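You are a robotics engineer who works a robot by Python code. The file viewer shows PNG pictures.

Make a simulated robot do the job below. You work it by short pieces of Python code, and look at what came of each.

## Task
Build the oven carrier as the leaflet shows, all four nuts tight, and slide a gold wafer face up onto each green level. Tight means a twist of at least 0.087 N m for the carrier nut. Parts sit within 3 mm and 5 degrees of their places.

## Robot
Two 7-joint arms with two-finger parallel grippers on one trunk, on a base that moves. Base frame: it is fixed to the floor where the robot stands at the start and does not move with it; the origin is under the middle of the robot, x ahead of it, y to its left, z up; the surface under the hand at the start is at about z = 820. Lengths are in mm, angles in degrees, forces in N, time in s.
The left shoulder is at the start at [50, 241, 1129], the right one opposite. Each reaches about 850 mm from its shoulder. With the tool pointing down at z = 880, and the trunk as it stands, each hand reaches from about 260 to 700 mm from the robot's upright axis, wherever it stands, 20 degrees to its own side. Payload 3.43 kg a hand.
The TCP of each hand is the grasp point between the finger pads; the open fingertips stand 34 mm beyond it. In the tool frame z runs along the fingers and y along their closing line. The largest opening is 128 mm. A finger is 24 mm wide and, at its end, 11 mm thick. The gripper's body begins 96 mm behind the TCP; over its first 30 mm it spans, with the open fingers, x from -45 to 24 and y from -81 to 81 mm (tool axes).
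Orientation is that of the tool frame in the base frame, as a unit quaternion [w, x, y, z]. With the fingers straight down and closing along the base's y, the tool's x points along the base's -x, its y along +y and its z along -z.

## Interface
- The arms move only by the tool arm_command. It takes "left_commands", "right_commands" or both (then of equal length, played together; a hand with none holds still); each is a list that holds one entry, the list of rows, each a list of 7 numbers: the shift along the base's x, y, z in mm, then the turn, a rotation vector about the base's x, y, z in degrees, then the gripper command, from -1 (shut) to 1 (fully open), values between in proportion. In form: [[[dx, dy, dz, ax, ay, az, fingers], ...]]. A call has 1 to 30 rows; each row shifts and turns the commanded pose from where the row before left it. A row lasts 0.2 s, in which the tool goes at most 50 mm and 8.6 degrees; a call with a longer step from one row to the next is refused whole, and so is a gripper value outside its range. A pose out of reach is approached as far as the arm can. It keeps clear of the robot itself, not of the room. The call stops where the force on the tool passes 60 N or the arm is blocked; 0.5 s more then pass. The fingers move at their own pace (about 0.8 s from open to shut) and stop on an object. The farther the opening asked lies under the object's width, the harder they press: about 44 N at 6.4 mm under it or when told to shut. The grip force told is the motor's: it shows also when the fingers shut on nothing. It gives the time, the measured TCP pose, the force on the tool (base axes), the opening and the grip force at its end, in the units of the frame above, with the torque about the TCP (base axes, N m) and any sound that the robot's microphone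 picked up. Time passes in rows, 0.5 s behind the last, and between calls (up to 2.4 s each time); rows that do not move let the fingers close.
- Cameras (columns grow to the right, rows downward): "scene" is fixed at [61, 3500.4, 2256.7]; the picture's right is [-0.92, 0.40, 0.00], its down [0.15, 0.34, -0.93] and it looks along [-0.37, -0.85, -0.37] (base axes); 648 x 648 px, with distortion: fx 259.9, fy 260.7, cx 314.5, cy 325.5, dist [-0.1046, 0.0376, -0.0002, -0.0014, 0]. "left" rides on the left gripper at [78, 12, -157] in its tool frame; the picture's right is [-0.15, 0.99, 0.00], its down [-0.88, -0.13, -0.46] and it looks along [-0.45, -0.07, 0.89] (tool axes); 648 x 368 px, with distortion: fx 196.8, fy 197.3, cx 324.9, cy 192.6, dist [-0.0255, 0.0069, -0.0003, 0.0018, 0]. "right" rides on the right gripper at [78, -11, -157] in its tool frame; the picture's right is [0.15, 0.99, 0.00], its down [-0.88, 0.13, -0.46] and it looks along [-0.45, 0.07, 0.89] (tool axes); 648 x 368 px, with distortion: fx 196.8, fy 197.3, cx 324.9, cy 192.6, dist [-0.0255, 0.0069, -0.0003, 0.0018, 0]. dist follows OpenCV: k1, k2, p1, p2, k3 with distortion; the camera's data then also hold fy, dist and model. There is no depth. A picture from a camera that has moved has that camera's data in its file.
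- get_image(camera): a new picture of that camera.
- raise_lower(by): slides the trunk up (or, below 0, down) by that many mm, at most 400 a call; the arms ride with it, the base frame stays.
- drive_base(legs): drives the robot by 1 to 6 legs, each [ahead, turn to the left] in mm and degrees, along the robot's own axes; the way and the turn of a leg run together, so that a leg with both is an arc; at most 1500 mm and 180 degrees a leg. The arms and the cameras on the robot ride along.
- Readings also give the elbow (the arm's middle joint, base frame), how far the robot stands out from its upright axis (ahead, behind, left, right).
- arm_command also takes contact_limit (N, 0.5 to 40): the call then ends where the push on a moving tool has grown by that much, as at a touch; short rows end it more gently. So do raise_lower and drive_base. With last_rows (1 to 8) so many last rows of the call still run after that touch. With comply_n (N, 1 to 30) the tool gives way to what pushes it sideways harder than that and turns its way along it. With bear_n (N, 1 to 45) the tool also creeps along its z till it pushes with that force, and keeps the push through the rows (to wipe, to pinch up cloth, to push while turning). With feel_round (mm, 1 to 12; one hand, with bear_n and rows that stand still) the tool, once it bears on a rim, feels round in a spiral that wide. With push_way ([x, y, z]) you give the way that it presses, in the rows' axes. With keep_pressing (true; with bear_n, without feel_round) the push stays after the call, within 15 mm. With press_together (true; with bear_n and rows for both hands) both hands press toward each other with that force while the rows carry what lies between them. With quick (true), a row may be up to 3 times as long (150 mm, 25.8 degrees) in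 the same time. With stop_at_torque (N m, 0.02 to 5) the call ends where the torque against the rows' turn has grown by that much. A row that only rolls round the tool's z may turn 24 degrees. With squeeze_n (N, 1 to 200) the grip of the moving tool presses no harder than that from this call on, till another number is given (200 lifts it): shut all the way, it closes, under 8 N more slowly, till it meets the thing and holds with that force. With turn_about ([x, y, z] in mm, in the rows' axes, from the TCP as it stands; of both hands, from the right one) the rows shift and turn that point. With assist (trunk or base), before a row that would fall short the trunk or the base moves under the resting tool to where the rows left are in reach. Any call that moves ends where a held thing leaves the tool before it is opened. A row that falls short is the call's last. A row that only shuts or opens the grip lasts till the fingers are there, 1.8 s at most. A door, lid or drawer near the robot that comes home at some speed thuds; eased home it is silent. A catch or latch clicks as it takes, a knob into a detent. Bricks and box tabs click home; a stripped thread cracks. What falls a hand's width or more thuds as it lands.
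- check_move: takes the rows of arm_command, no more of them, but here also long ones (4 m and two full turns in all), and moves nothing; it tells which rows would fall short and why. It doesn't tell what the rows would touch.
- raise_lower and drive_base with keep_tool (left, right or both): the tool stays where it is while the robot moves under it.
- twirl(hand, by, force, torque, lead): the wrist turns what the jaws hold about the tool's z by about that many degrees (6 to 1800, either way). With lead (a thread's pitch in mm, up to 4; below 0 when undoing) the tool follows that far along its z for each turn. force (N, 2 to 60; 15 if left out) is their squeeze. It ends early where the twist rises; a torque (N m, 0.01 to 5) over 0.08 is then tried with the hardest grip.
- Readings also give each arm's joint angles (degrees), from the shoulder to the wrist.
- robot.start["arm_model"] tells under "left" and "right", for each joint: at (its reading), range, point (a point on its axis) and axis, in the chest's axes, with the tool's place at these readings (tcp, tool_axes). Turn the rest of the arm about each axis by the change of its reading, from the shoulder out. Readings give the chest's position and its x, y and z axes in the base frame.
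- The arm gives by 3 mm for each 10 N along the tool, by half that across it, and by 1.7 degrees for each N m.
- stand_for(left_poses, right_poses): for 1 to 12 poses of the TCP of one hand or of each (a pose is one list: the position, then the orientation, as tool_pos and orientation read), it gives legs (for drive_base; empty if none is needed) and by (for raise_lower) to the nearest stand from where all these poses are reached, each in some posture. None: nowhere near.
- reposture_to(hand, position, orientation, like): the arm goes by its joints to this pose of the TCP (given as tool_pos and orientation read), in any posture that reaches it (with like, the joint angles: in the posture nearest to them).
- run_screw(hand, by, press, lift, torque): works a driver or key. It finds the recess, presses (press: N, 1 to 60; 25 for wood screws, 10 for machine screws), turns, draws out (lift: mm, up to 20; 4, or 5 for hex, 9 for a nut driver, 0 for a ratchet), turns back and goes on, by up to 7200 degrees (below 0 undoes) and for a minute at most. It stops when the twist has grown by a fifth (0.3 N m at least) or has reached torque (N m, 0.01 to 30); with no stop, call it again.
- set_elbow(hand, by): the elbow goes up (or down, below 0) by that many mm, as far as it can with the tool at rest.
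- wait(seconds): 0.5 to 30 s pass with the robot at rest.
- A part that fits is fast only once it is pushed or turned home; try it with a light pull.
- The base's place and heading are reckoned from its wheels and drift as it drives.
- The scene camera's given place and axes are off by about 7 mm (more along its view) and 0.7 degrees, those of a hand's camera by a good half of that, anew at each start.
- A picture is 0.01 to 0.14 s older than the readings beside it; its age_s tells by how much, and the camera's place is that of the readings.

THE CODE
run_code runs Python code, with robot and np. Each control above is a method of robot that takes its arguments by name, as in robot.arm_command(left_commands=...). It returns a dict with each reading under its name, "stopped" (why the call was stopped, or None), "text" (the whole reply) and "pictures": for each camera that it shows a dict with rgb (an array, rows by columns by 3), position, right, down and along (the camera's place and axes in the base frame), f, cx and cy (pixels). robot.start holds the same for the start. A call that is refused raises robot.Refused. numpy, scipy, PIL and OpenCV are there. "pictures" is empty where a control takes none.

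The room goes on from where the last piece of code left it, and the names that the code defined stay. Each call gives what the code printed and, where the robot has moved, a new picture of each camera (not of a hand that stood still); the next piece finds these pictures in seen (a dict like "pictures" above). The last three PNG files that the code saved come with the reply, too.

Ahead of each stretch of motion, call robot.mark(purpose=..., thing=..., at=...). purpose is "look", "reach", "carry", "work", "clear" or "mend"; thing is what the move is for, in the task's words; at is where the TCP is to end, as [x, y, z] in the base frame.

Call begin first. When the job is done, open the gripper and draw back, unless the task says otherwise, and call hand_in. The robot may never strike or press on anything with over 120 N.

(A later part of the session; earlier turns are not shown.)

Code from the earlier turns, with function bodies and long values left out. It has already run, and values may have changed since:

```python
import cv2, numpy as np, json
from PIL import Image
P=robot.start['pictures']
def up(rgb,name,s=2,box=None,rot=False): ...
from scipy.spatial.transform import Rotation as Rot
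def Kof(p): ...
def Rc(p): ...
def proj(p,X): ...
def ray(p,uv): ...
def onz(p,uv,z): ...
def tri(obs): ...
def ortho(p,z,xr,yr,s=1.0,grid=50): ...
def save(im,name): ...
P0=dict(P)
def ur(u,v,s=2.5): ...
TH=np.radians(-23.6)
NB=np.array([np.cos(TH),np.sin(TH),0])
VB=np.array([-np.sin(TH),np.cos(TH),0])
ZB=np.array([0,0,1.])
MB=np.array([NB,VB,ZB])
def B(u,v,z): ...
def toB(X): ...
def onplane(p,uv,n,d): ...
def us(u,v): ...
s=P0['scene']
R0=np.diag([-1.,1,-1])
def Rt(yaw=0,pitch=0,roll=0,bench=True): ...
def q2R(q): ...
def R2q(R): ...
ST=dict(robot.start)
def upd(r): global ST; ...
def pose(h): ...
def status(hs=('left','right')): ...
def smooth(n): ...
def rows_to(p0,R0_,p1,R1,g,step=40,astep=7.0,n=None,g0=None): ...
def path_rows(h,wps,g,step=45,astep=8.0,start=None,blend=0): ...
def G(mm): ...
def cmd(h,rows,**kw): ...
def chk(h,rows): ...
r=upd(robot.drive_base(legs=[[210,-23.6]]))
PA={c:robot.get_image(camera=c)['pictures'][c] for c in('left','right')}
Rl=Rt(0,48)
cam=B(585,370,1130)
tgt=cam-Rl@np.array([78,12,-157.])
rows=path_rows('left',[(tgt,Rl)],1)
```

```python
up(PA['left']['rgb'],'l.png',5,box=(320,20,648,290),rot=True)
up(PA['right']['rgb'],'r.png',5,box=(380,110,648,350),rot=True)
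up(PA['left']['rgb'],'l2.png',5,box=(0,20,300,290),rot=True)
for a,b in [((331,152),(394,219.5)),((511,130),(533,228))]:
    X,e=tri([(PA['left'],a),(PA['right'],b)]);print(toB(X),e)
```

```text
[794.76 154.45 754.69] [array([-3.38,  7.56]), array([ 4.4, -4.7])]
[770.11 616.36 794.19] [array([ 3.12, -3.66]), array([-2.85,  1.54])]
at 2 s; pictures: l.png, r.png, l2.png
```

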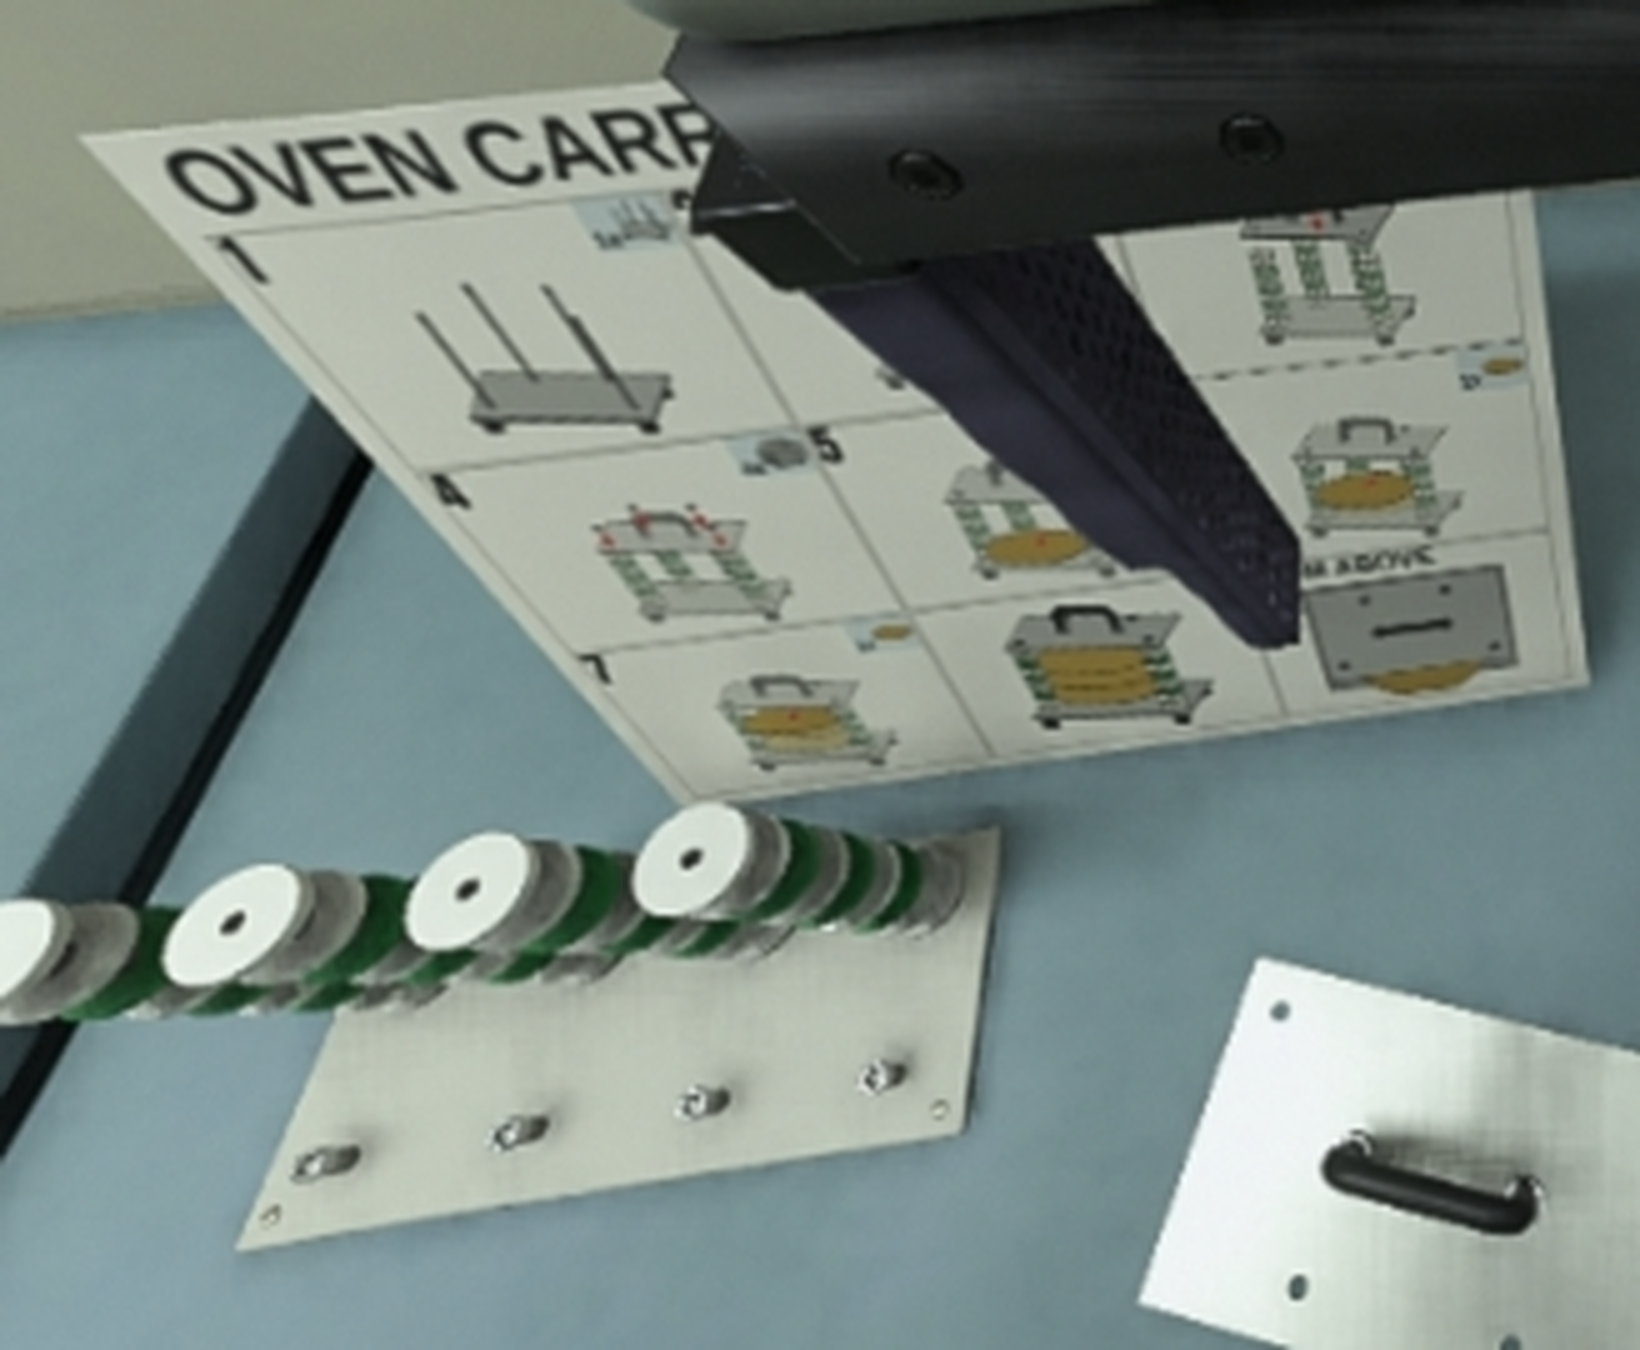

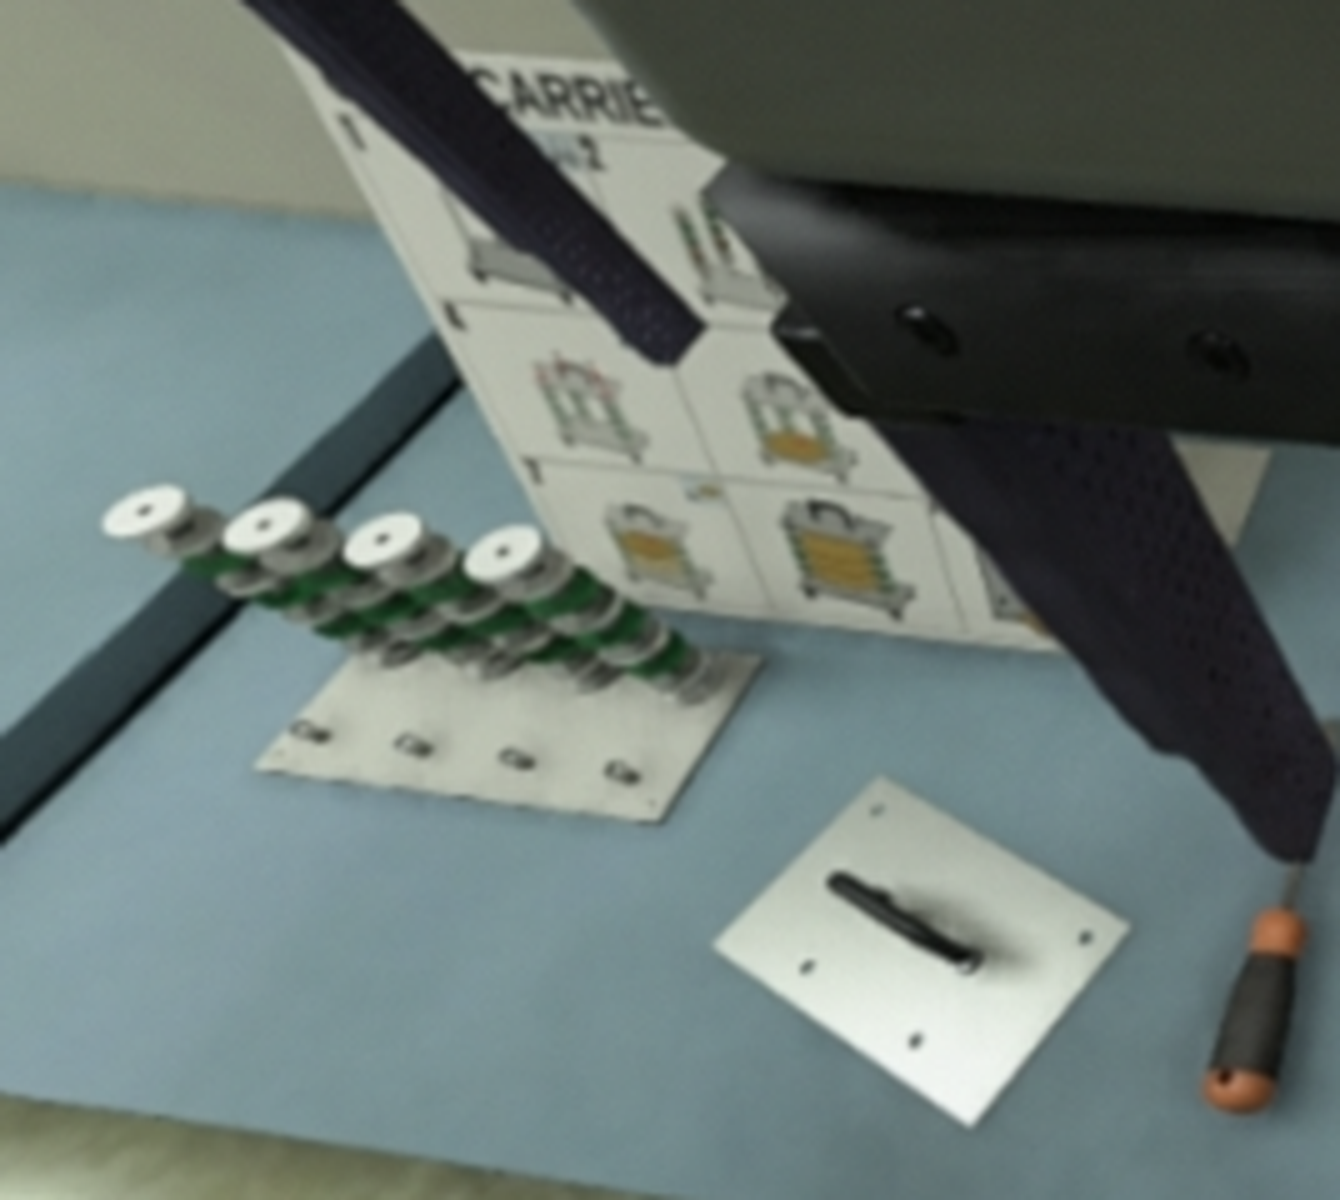

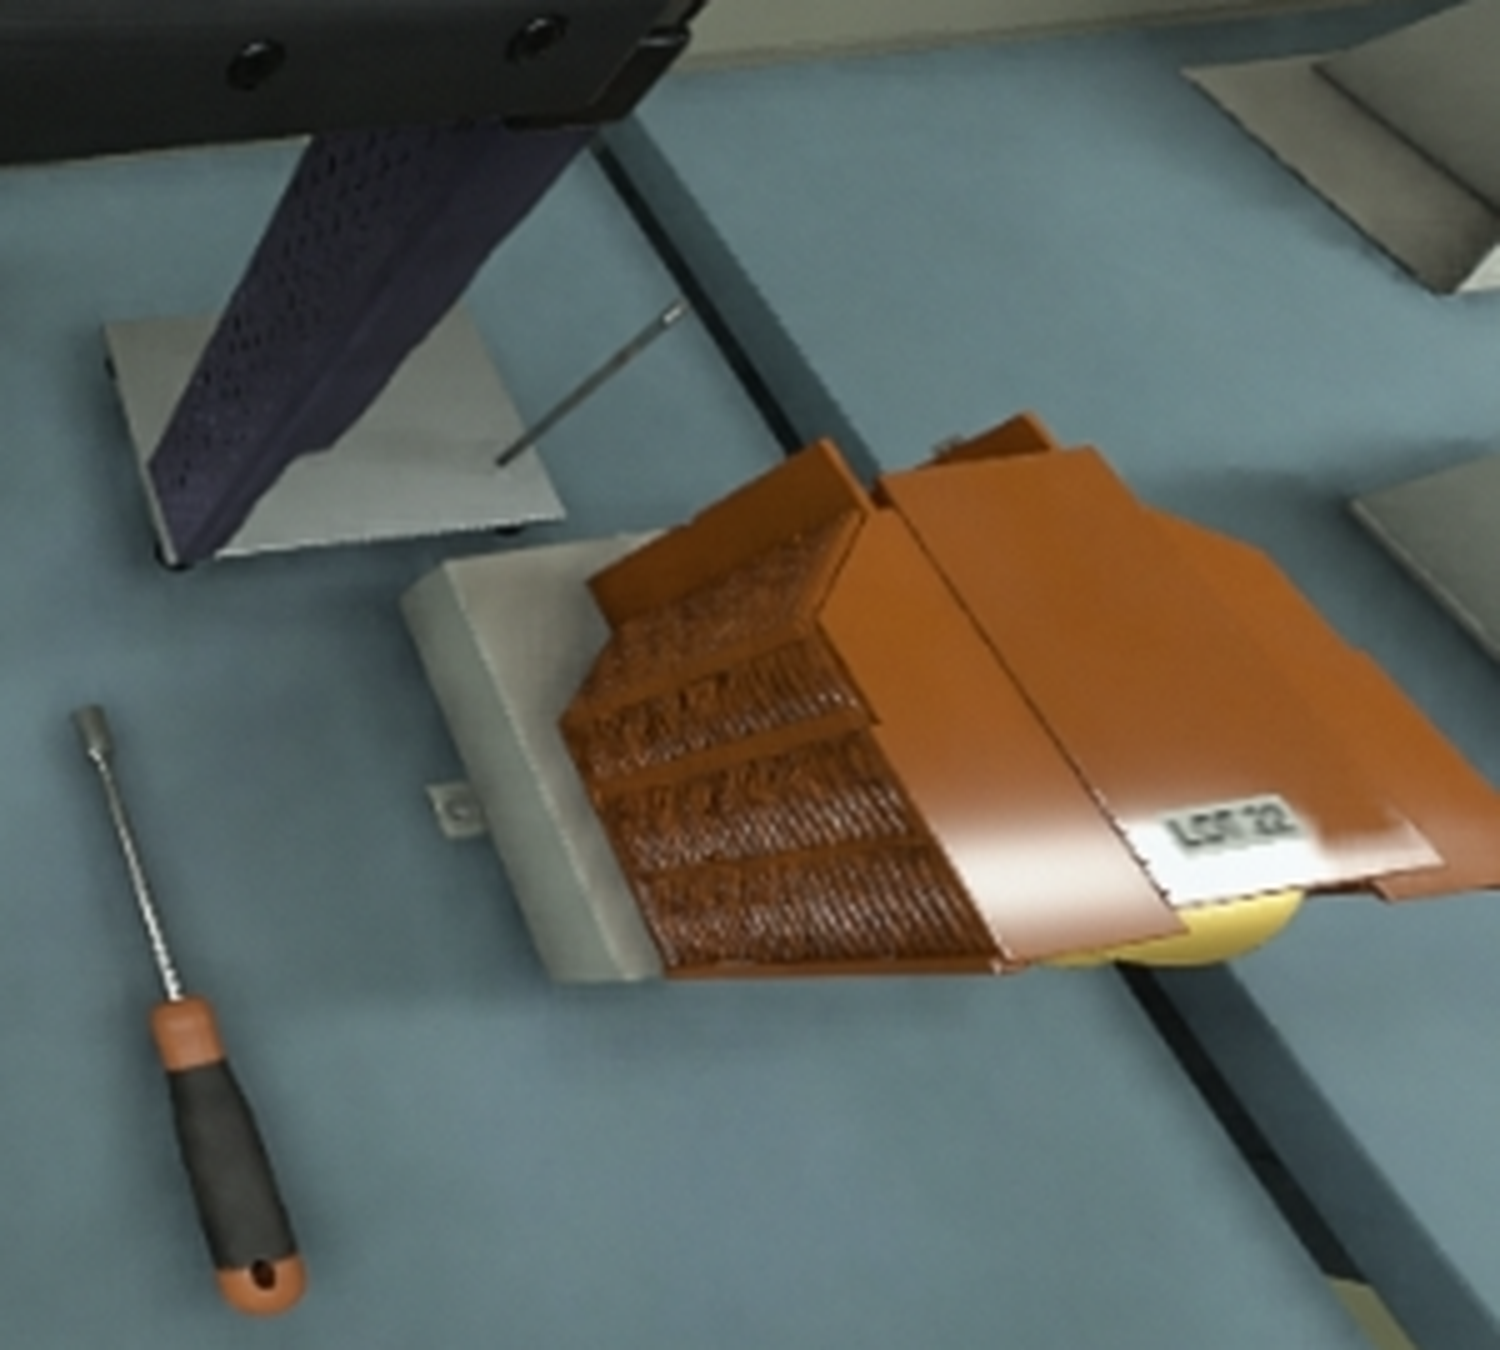

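```python
def unc(box,s,rot=True):
    def f(u,v):
        if rot: return (box[2]-(u+.5)/s-.5, box[3]-(v+.5)/s-.5)
        return (box[0]+(u+.5)/s-.5, box[1]+(v+.5)/s-.5)
    return f
fl=unc((320,20,648,290),5); fr=unc((380,110,648,350),5)
for n,a,b in [('col1top',(691,858),(503,551)),('col2',(468,889),(382,539)),('col3',(232,922),(264,525)),('nut1',(879,1077),(613,769)),('nut4',(312,1165),(300,730)),
  ('trayFL',(236,1250),(254,767)),('trayFR',(964,1130),(661,822)),('trayBR',(1000,828),(764,655)),('plateBL',(1260,957),(881,776)),('plateFL',(1139,1301),(713,945)),
  ('n1',(250,260),(352,132)),('n4',(452,492),(456,316)),('n7',(598,668),(535,470)),('h8',(1085,612),(830,507))]:
    X,e=tri([(PA['left'],fl(*a)),(PA['right'],fr(*b))]);print(n,toB(X),e)
```

```text
col1top [710.88 478.52 936.2 ] [array([ 1.24, -1.29]), array([-1.04,  0.4 ])]
col2 [712.82 555.68 932.14] [array([ 2.03, -1.64]), array([-1.5,  0.4])]
col3 [715.88 635.2  927.64] [array([ 2.51, -1.57]), array([-1.61,  0.26])]
nut1 [637.64 476.68 823.91] [array([ 1.03, -1.3 ]), array([-0.99,  0.44])]
nut4 [642.26 709.8  809.37] [array([ 2.12, -1.55]), array([-1.44,  0.3 ])]
trayFL [617.84 739.67 796.63] [array([ 1.83, -1.29]), array([-1.17,  0.22])]
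trayFR [613.97 449.85 804.58] [array([ 0.49, -0.68]), array([-0.5 ,  0.23])]
trayBR [734.46 445.45 810.28] [array([ 0.34, -0.52]), array([-0.36,  0.24])]
plateBL [660.82 326.16 808.55] [array([ 0.37, -0.74]), array([-0.47,  0.34])]
plateFL [545.34 373.77 805.93] [array([ 0.37, -0.64]), array([-0.43,  0.22])]
n1 [ 885.36  560.65 1051.07] [array([ 1.26, -2.47]), array([-1.02,  1.25])]
n4 [850.85 575.11 966.1 ] [array([ 1.32, -1.5 ]), array([-1.05,  0.65])]
n7 [808.86 582.08 885.25] [array([ 1.18, -1.25]), array([-0.99,  0.5 ])]
h8 [802.07 376.28 886.74] [array([ 0.42, -0.89]), array([-0.48,  0.48])]
at 2 s; pictures: none, as the robot has not moved
```

```python
Rl=Rt(0,47); cam=B(610,385,1105); tgt=cam-Rl@np.array([78,12,-157.])
rows=path_rows('left',[(tgt,Rl)],1)
print(toB(tgt),len(rows),chk('left',rows))
robot.mark(purpose='look',thing='leaflet',at=list(map(float,tgt)))
r=cmd('left',rows); status(); print(r['pictures'].keys())
def pic(c,n=1):
    ps=[robot.get_image(camera=c)['pictures'][c] for _ in range(n)]
    p=dict(ps[-1]); p['rgb']=np.mean([q['rgb'].astype(float) for q in ps],0).round().astype(np.uint8)
    if c!='scene': p['tp'],p['tR']=pose(c); p['open']=ST[c+'_opening']; p['base']=list(ST['robot x, y, heading'])
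    p['cam']=c
    return p
L1=pic('left',4)
up(L1['rgb'],'l.png',4,box=(120,0,530,260),rot=True)
```

```text
[ 778.02  373.   1054.97] 8 every row is in reach
left B [ 773.56  372.77 1055.5 ] z [ 0.73  0.   -0.68] x [-0.68  0.   -0.73] F [ 0.89 -0.05  1.4 ] M [0.01, 0.0, 0.0] open 127.9 gf 0.1 q [109.4, 70.3, -96.4, 113.5, -113.6, 65.2, -130.6]
right B [ 522.44 -147.48 1183.6 ] z [-0.  0. -1.] x [-1.    0.01  0.  ] F [-0.3   0.19 -0.3 ] M [0.04, 0.02, -0.01] open 127.9 gf 0.1 q [128.1, 42.8, -79.0, 105.1, -49.8, 115.0, -105.5]
t 4.0 stopped None base [198.2, -44.7, -24.0] chest [202.7, -43.7, 1130.4]
dict_keys([])
at 4 s; pictures: scene, left, l.png
```

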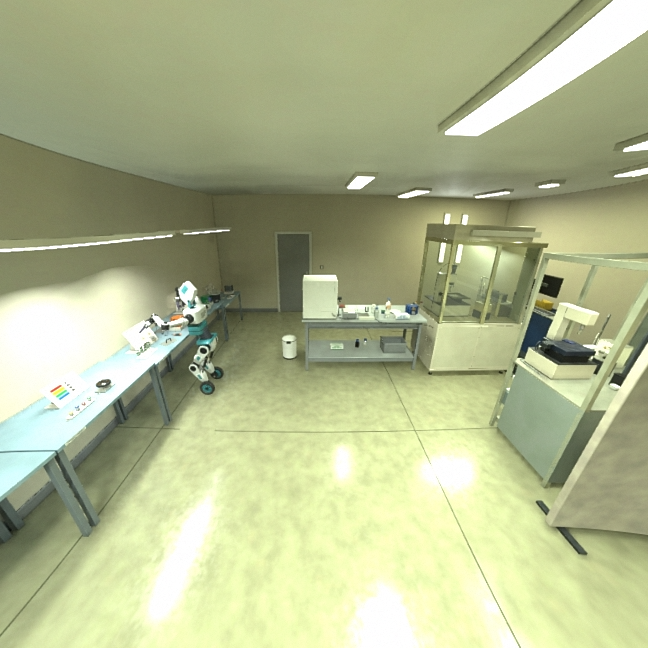

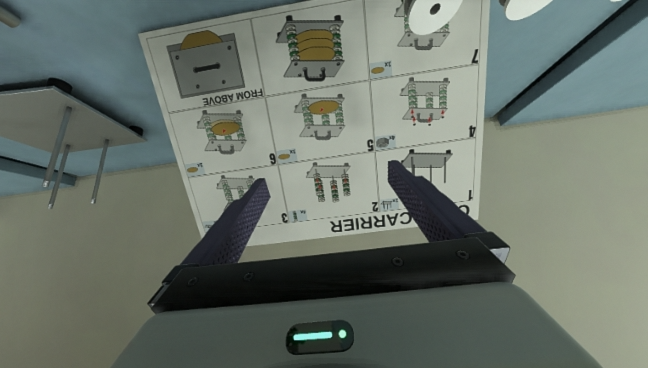

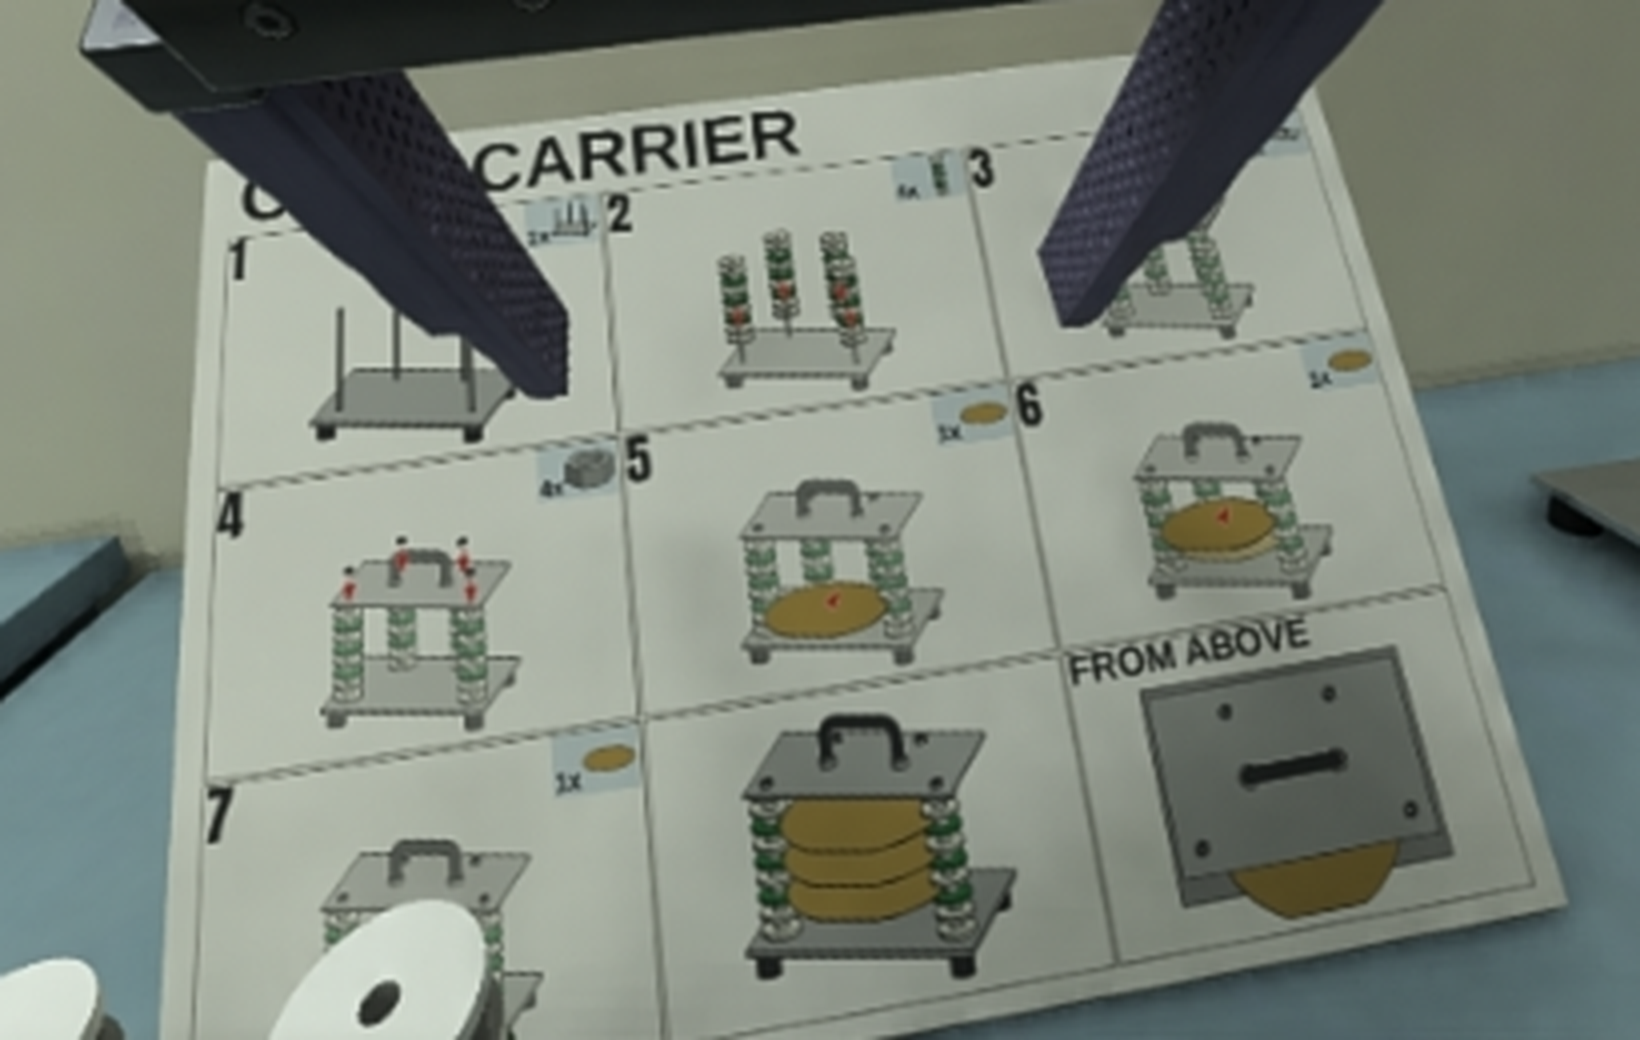

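```python
L1=pic('left',12)
up(L1['rgb'],'l.png',8,box=(150,0,360,115),rot=True)
up(L1['rgb'],'l2.png',10,box=(280,80,400,230),rot=True)
up(L1['rgb'],'l3.png',8,box=(0,60,170,220),rot=True)
print(L1['position'],toB(L1['position']), L1['age_s'])
print(robot.get_image(camera='left')['text'])
```

```text
[ 709.9  109.2 1105.6] [ 606.81  384.27 1105.6 ] 0.036
taken
at 4 s; pictures: l.png, l2.png, l3.png
```

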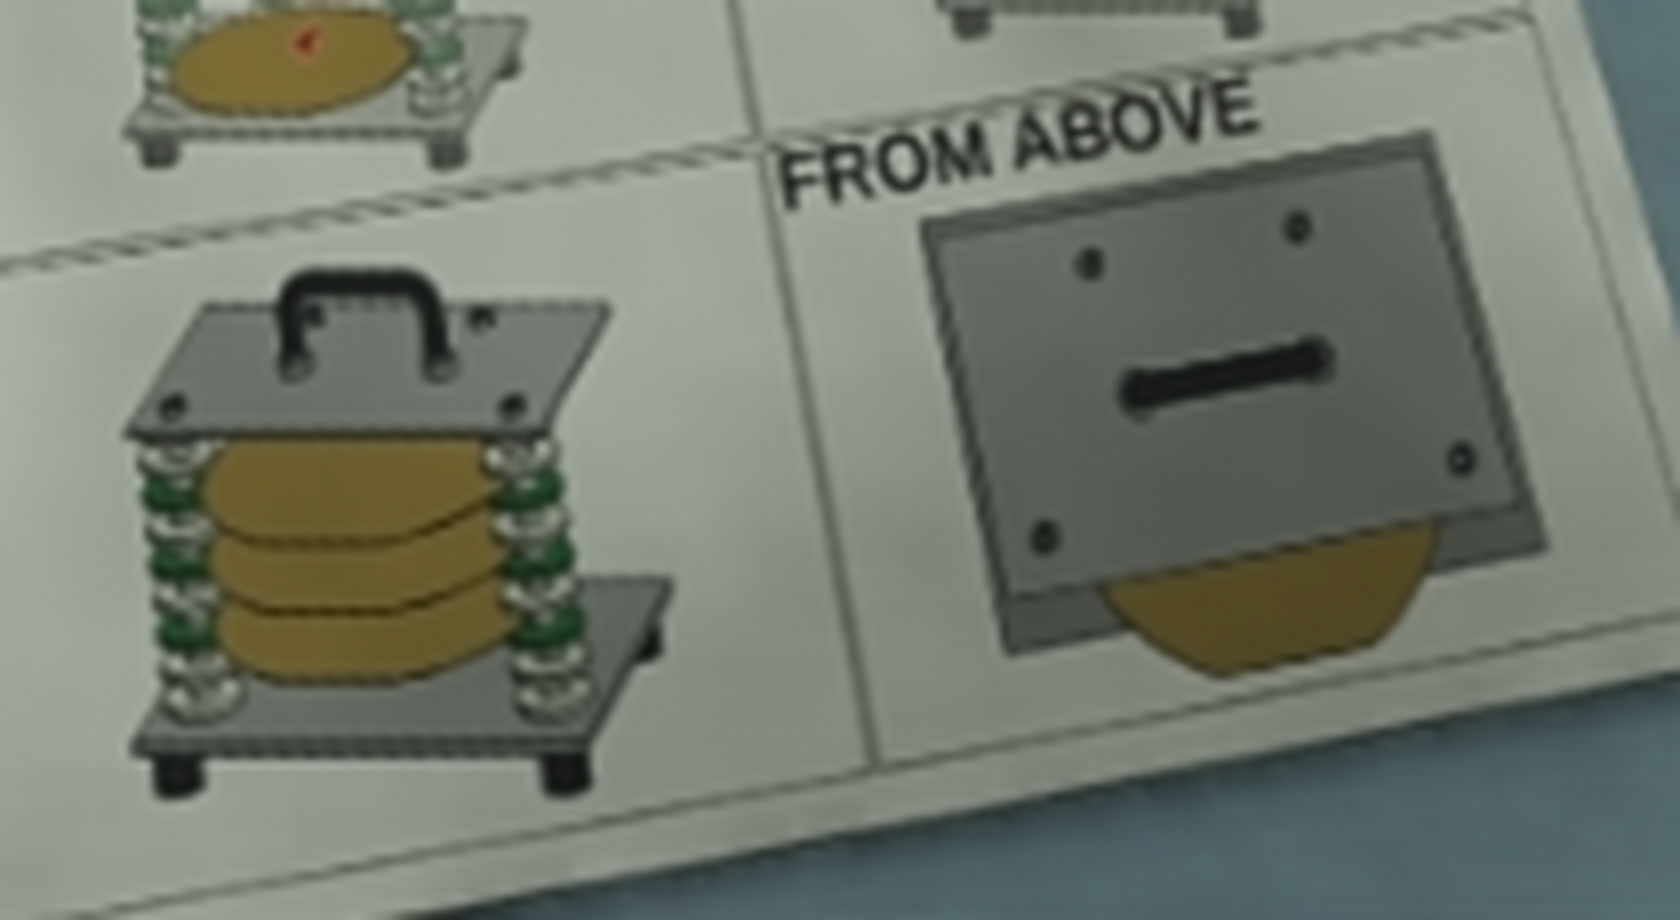

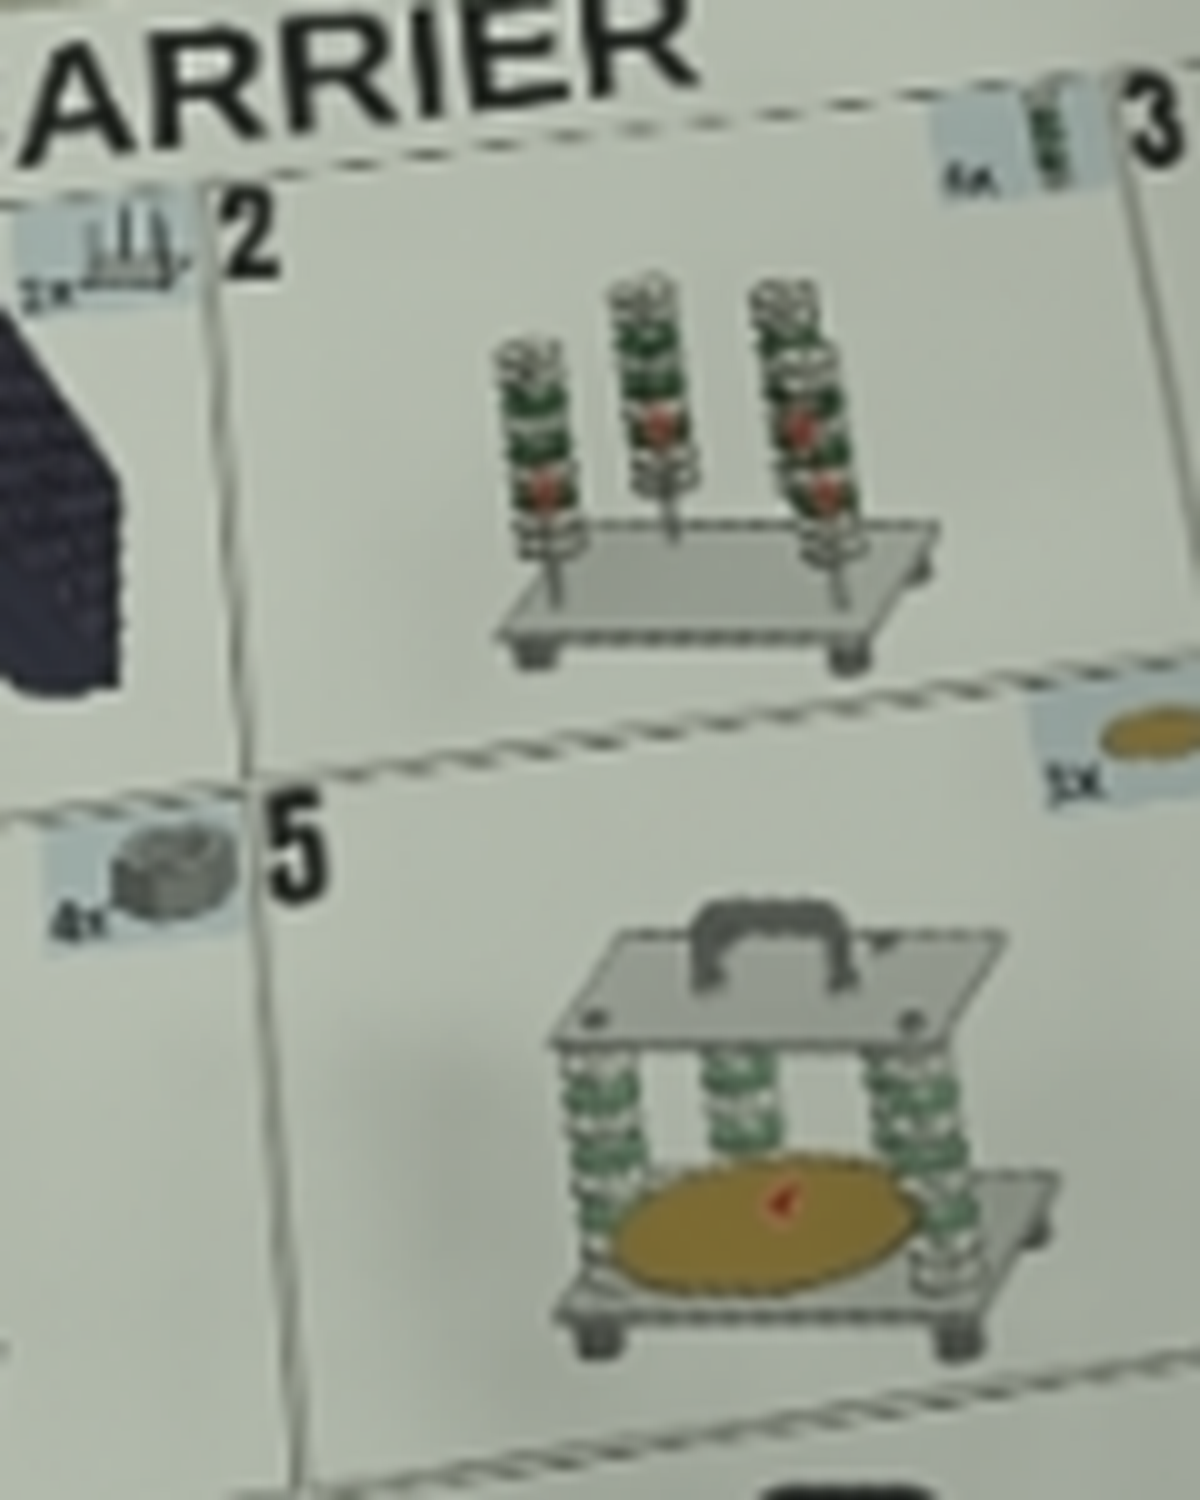

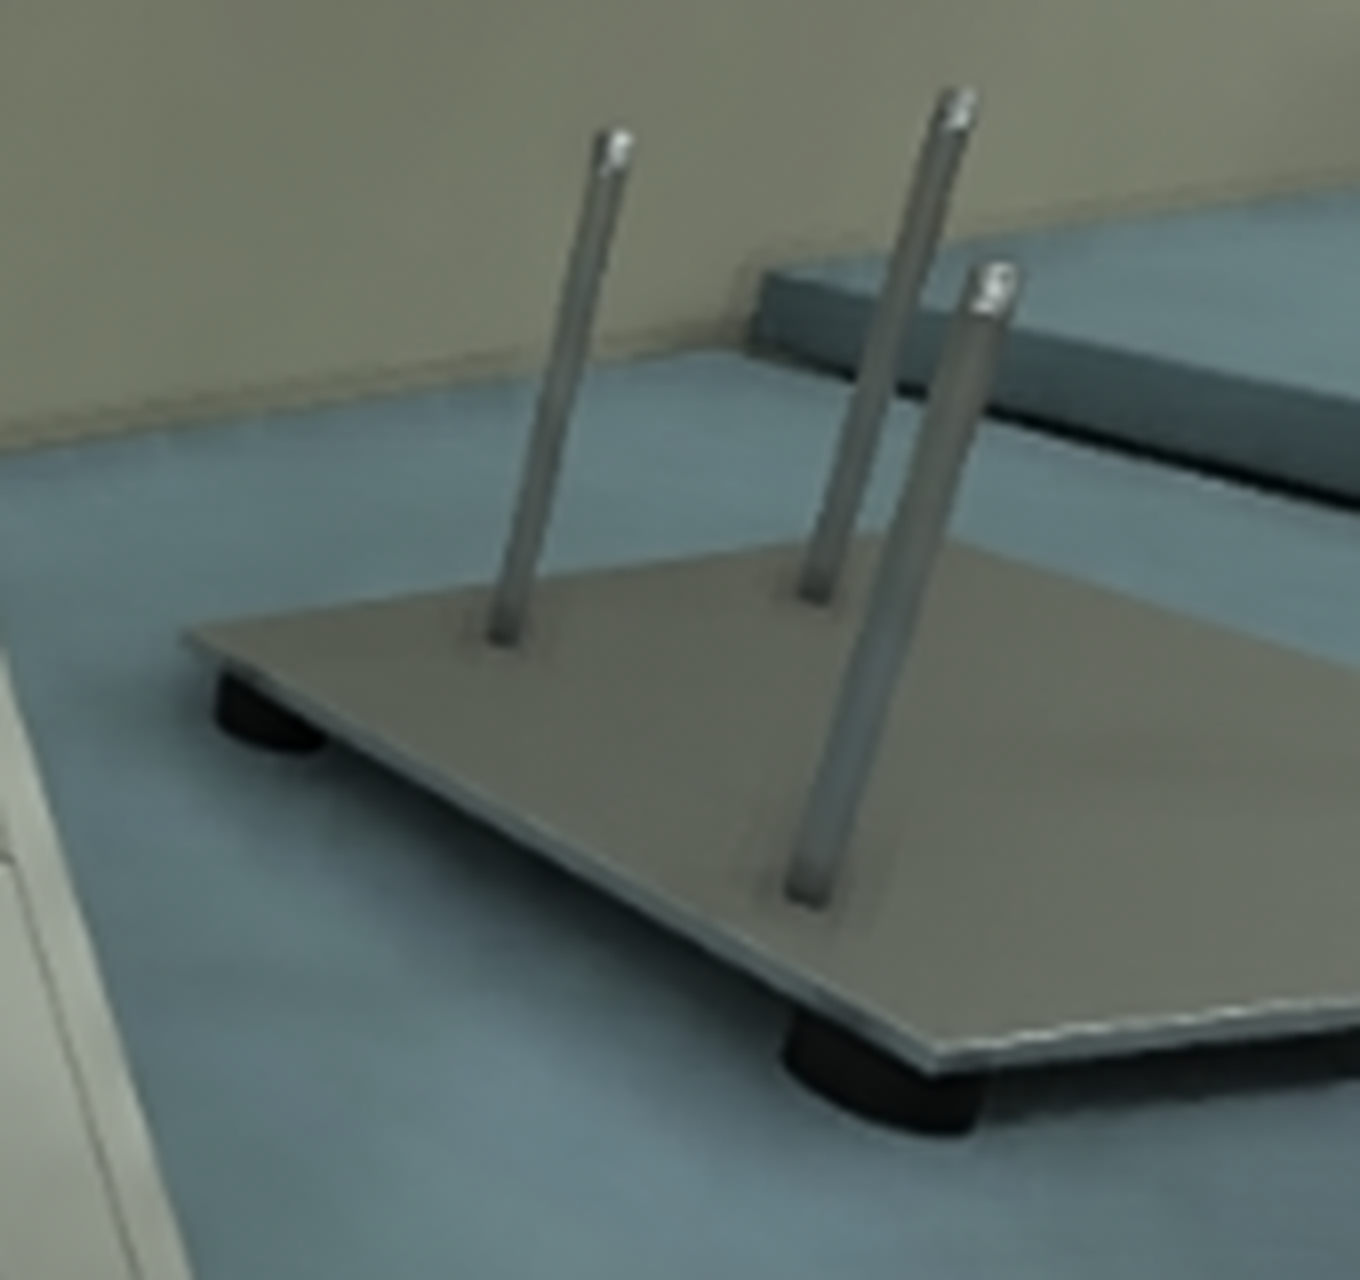

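```python
f3=unc((0,60,170,220),8); f2=unc((0,20,300,290),5)
R1=pic('right',6)
obs={'FLtop':[(P0['left'],ur(1251,226)),(L1,f3(997,265))],'RLtop':[(P0['left'],ur(1283,177)),(L1,f3(617,130))],'RRtop':[(P0['left'],ur(1372,194)),(L1,f3(961,90))],
'FRtop':[(P0['left'],ur(1445,262)),(PA['left'],f2(684,306))],
'FLbot':[(P0['left'],ur(1167,316)),(L1,f3(808,893))],'RLbot':[(P0['left'],ur(1195,274)),(L1,f3(503,636))],'RRbot':[(P0['left'],ur(1268,288)),(L1,f3(815,594))],
'FRbot':[(P0['left'],ur(1313,351)),(PA['left'],f2(500,463))],
'cFL':[(P0['left'],ur(1141,333)),(L1,f3(934,1048))],'cRL':[(PA['left'],f2(104,324)),(L1,f3(183,628))]}
for k,o in obs.items():
    X,e=tri(o);print(k,toB(X),e)
up(R1['rgb'],'r.png',8,box=(220,130,400,270),rot=True)
up(P0['left']['rgb'],'l.png',6,box=(0,110,230,310),rot=True)
# arm model
AM=robot.start['arm_model']
def fk(h,q,full=False):
    m=AM[h];R=np.eye(3);t=np.zeros(3);pts=[];axs=[]
    for i in range(7):
        a=np.array(m['axis'][i]);a=a/np.linalg.norm(a);p=np.array(m['point'][i])
        pts.append(R@p+t);axs.append(R@a)
        Ri=Rot.from_rotvec(a*np.radians(q[i]-m['at'][i])).as_matrix()
        t=t+R@(p-Ri@p);R=R@Ri
    T=np.array(m['tool_axes']).T
    if full: return R@np.array(m['tcp'])+t,R@T,np.array(pts),np.array(axs)
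    return R@np.array(m['tcp'])+t,R@T
def chest(): return np.array(ST['chest position']),np.array(ST['chest axes']).T
for h in('left','right'):
    c,C=chest();p,R=fk(h,ST[h+'_joint angles']);print(c+C@p-pose(h)[0],Rot.from_matrix(C@R@pose(h)[1].T).as_rotvec(degrees=True))
```

```text
FLtop [812.57  -8.32 980.17] [array([-0.74,  1.5 ]), array([-1.56, -2.29])]
RLtop [893.3  -48.15 981.83] [array([-0.35,  0.79]), array([-0.58, -0.91])]
RRtop [ 890.92 -130.55  980.78] [array([-0.35,  0.62]), array([-0.49, -0.69])]
FRtop [ 809.92 -177.86  978.46] [array([-2.53,  0.3 ]), array([ 2.16, -0.48])]
FLbot [814.6  -11.9  851.63] [array([-0.46,  0.66]), array([-0.61, -1.46])]
RLbot [894.02 -50.09 853.13] [array([-0.5 ,  0.86]), array([-0.6 , -1.39])]
RRbot [ 893.71 -135.72  851.83] [array([-0.22,  0.34]), array([-0.27, -0.53])]
FRbot [ 811.22 -180.45  845.79] [array([-1.65, -0.11]), array([ 1.53, -0.12])]
cFL [778.86  20.03 854.44] [array([-0.8,  1.1]), array([-1.24, -2.9 ])]
cRL [930.43  -4.33 844.12] [array([0.29, 0.44]), array([-0.76, -0.48])]
[ 1.51 -1.16 -0.23] [ 0.04  0.1  -0.17]
[ 1.2  -0.61  1.41] [0.01 0.02 0.  ]
at 4 s; pictures: r.png, l.png
```

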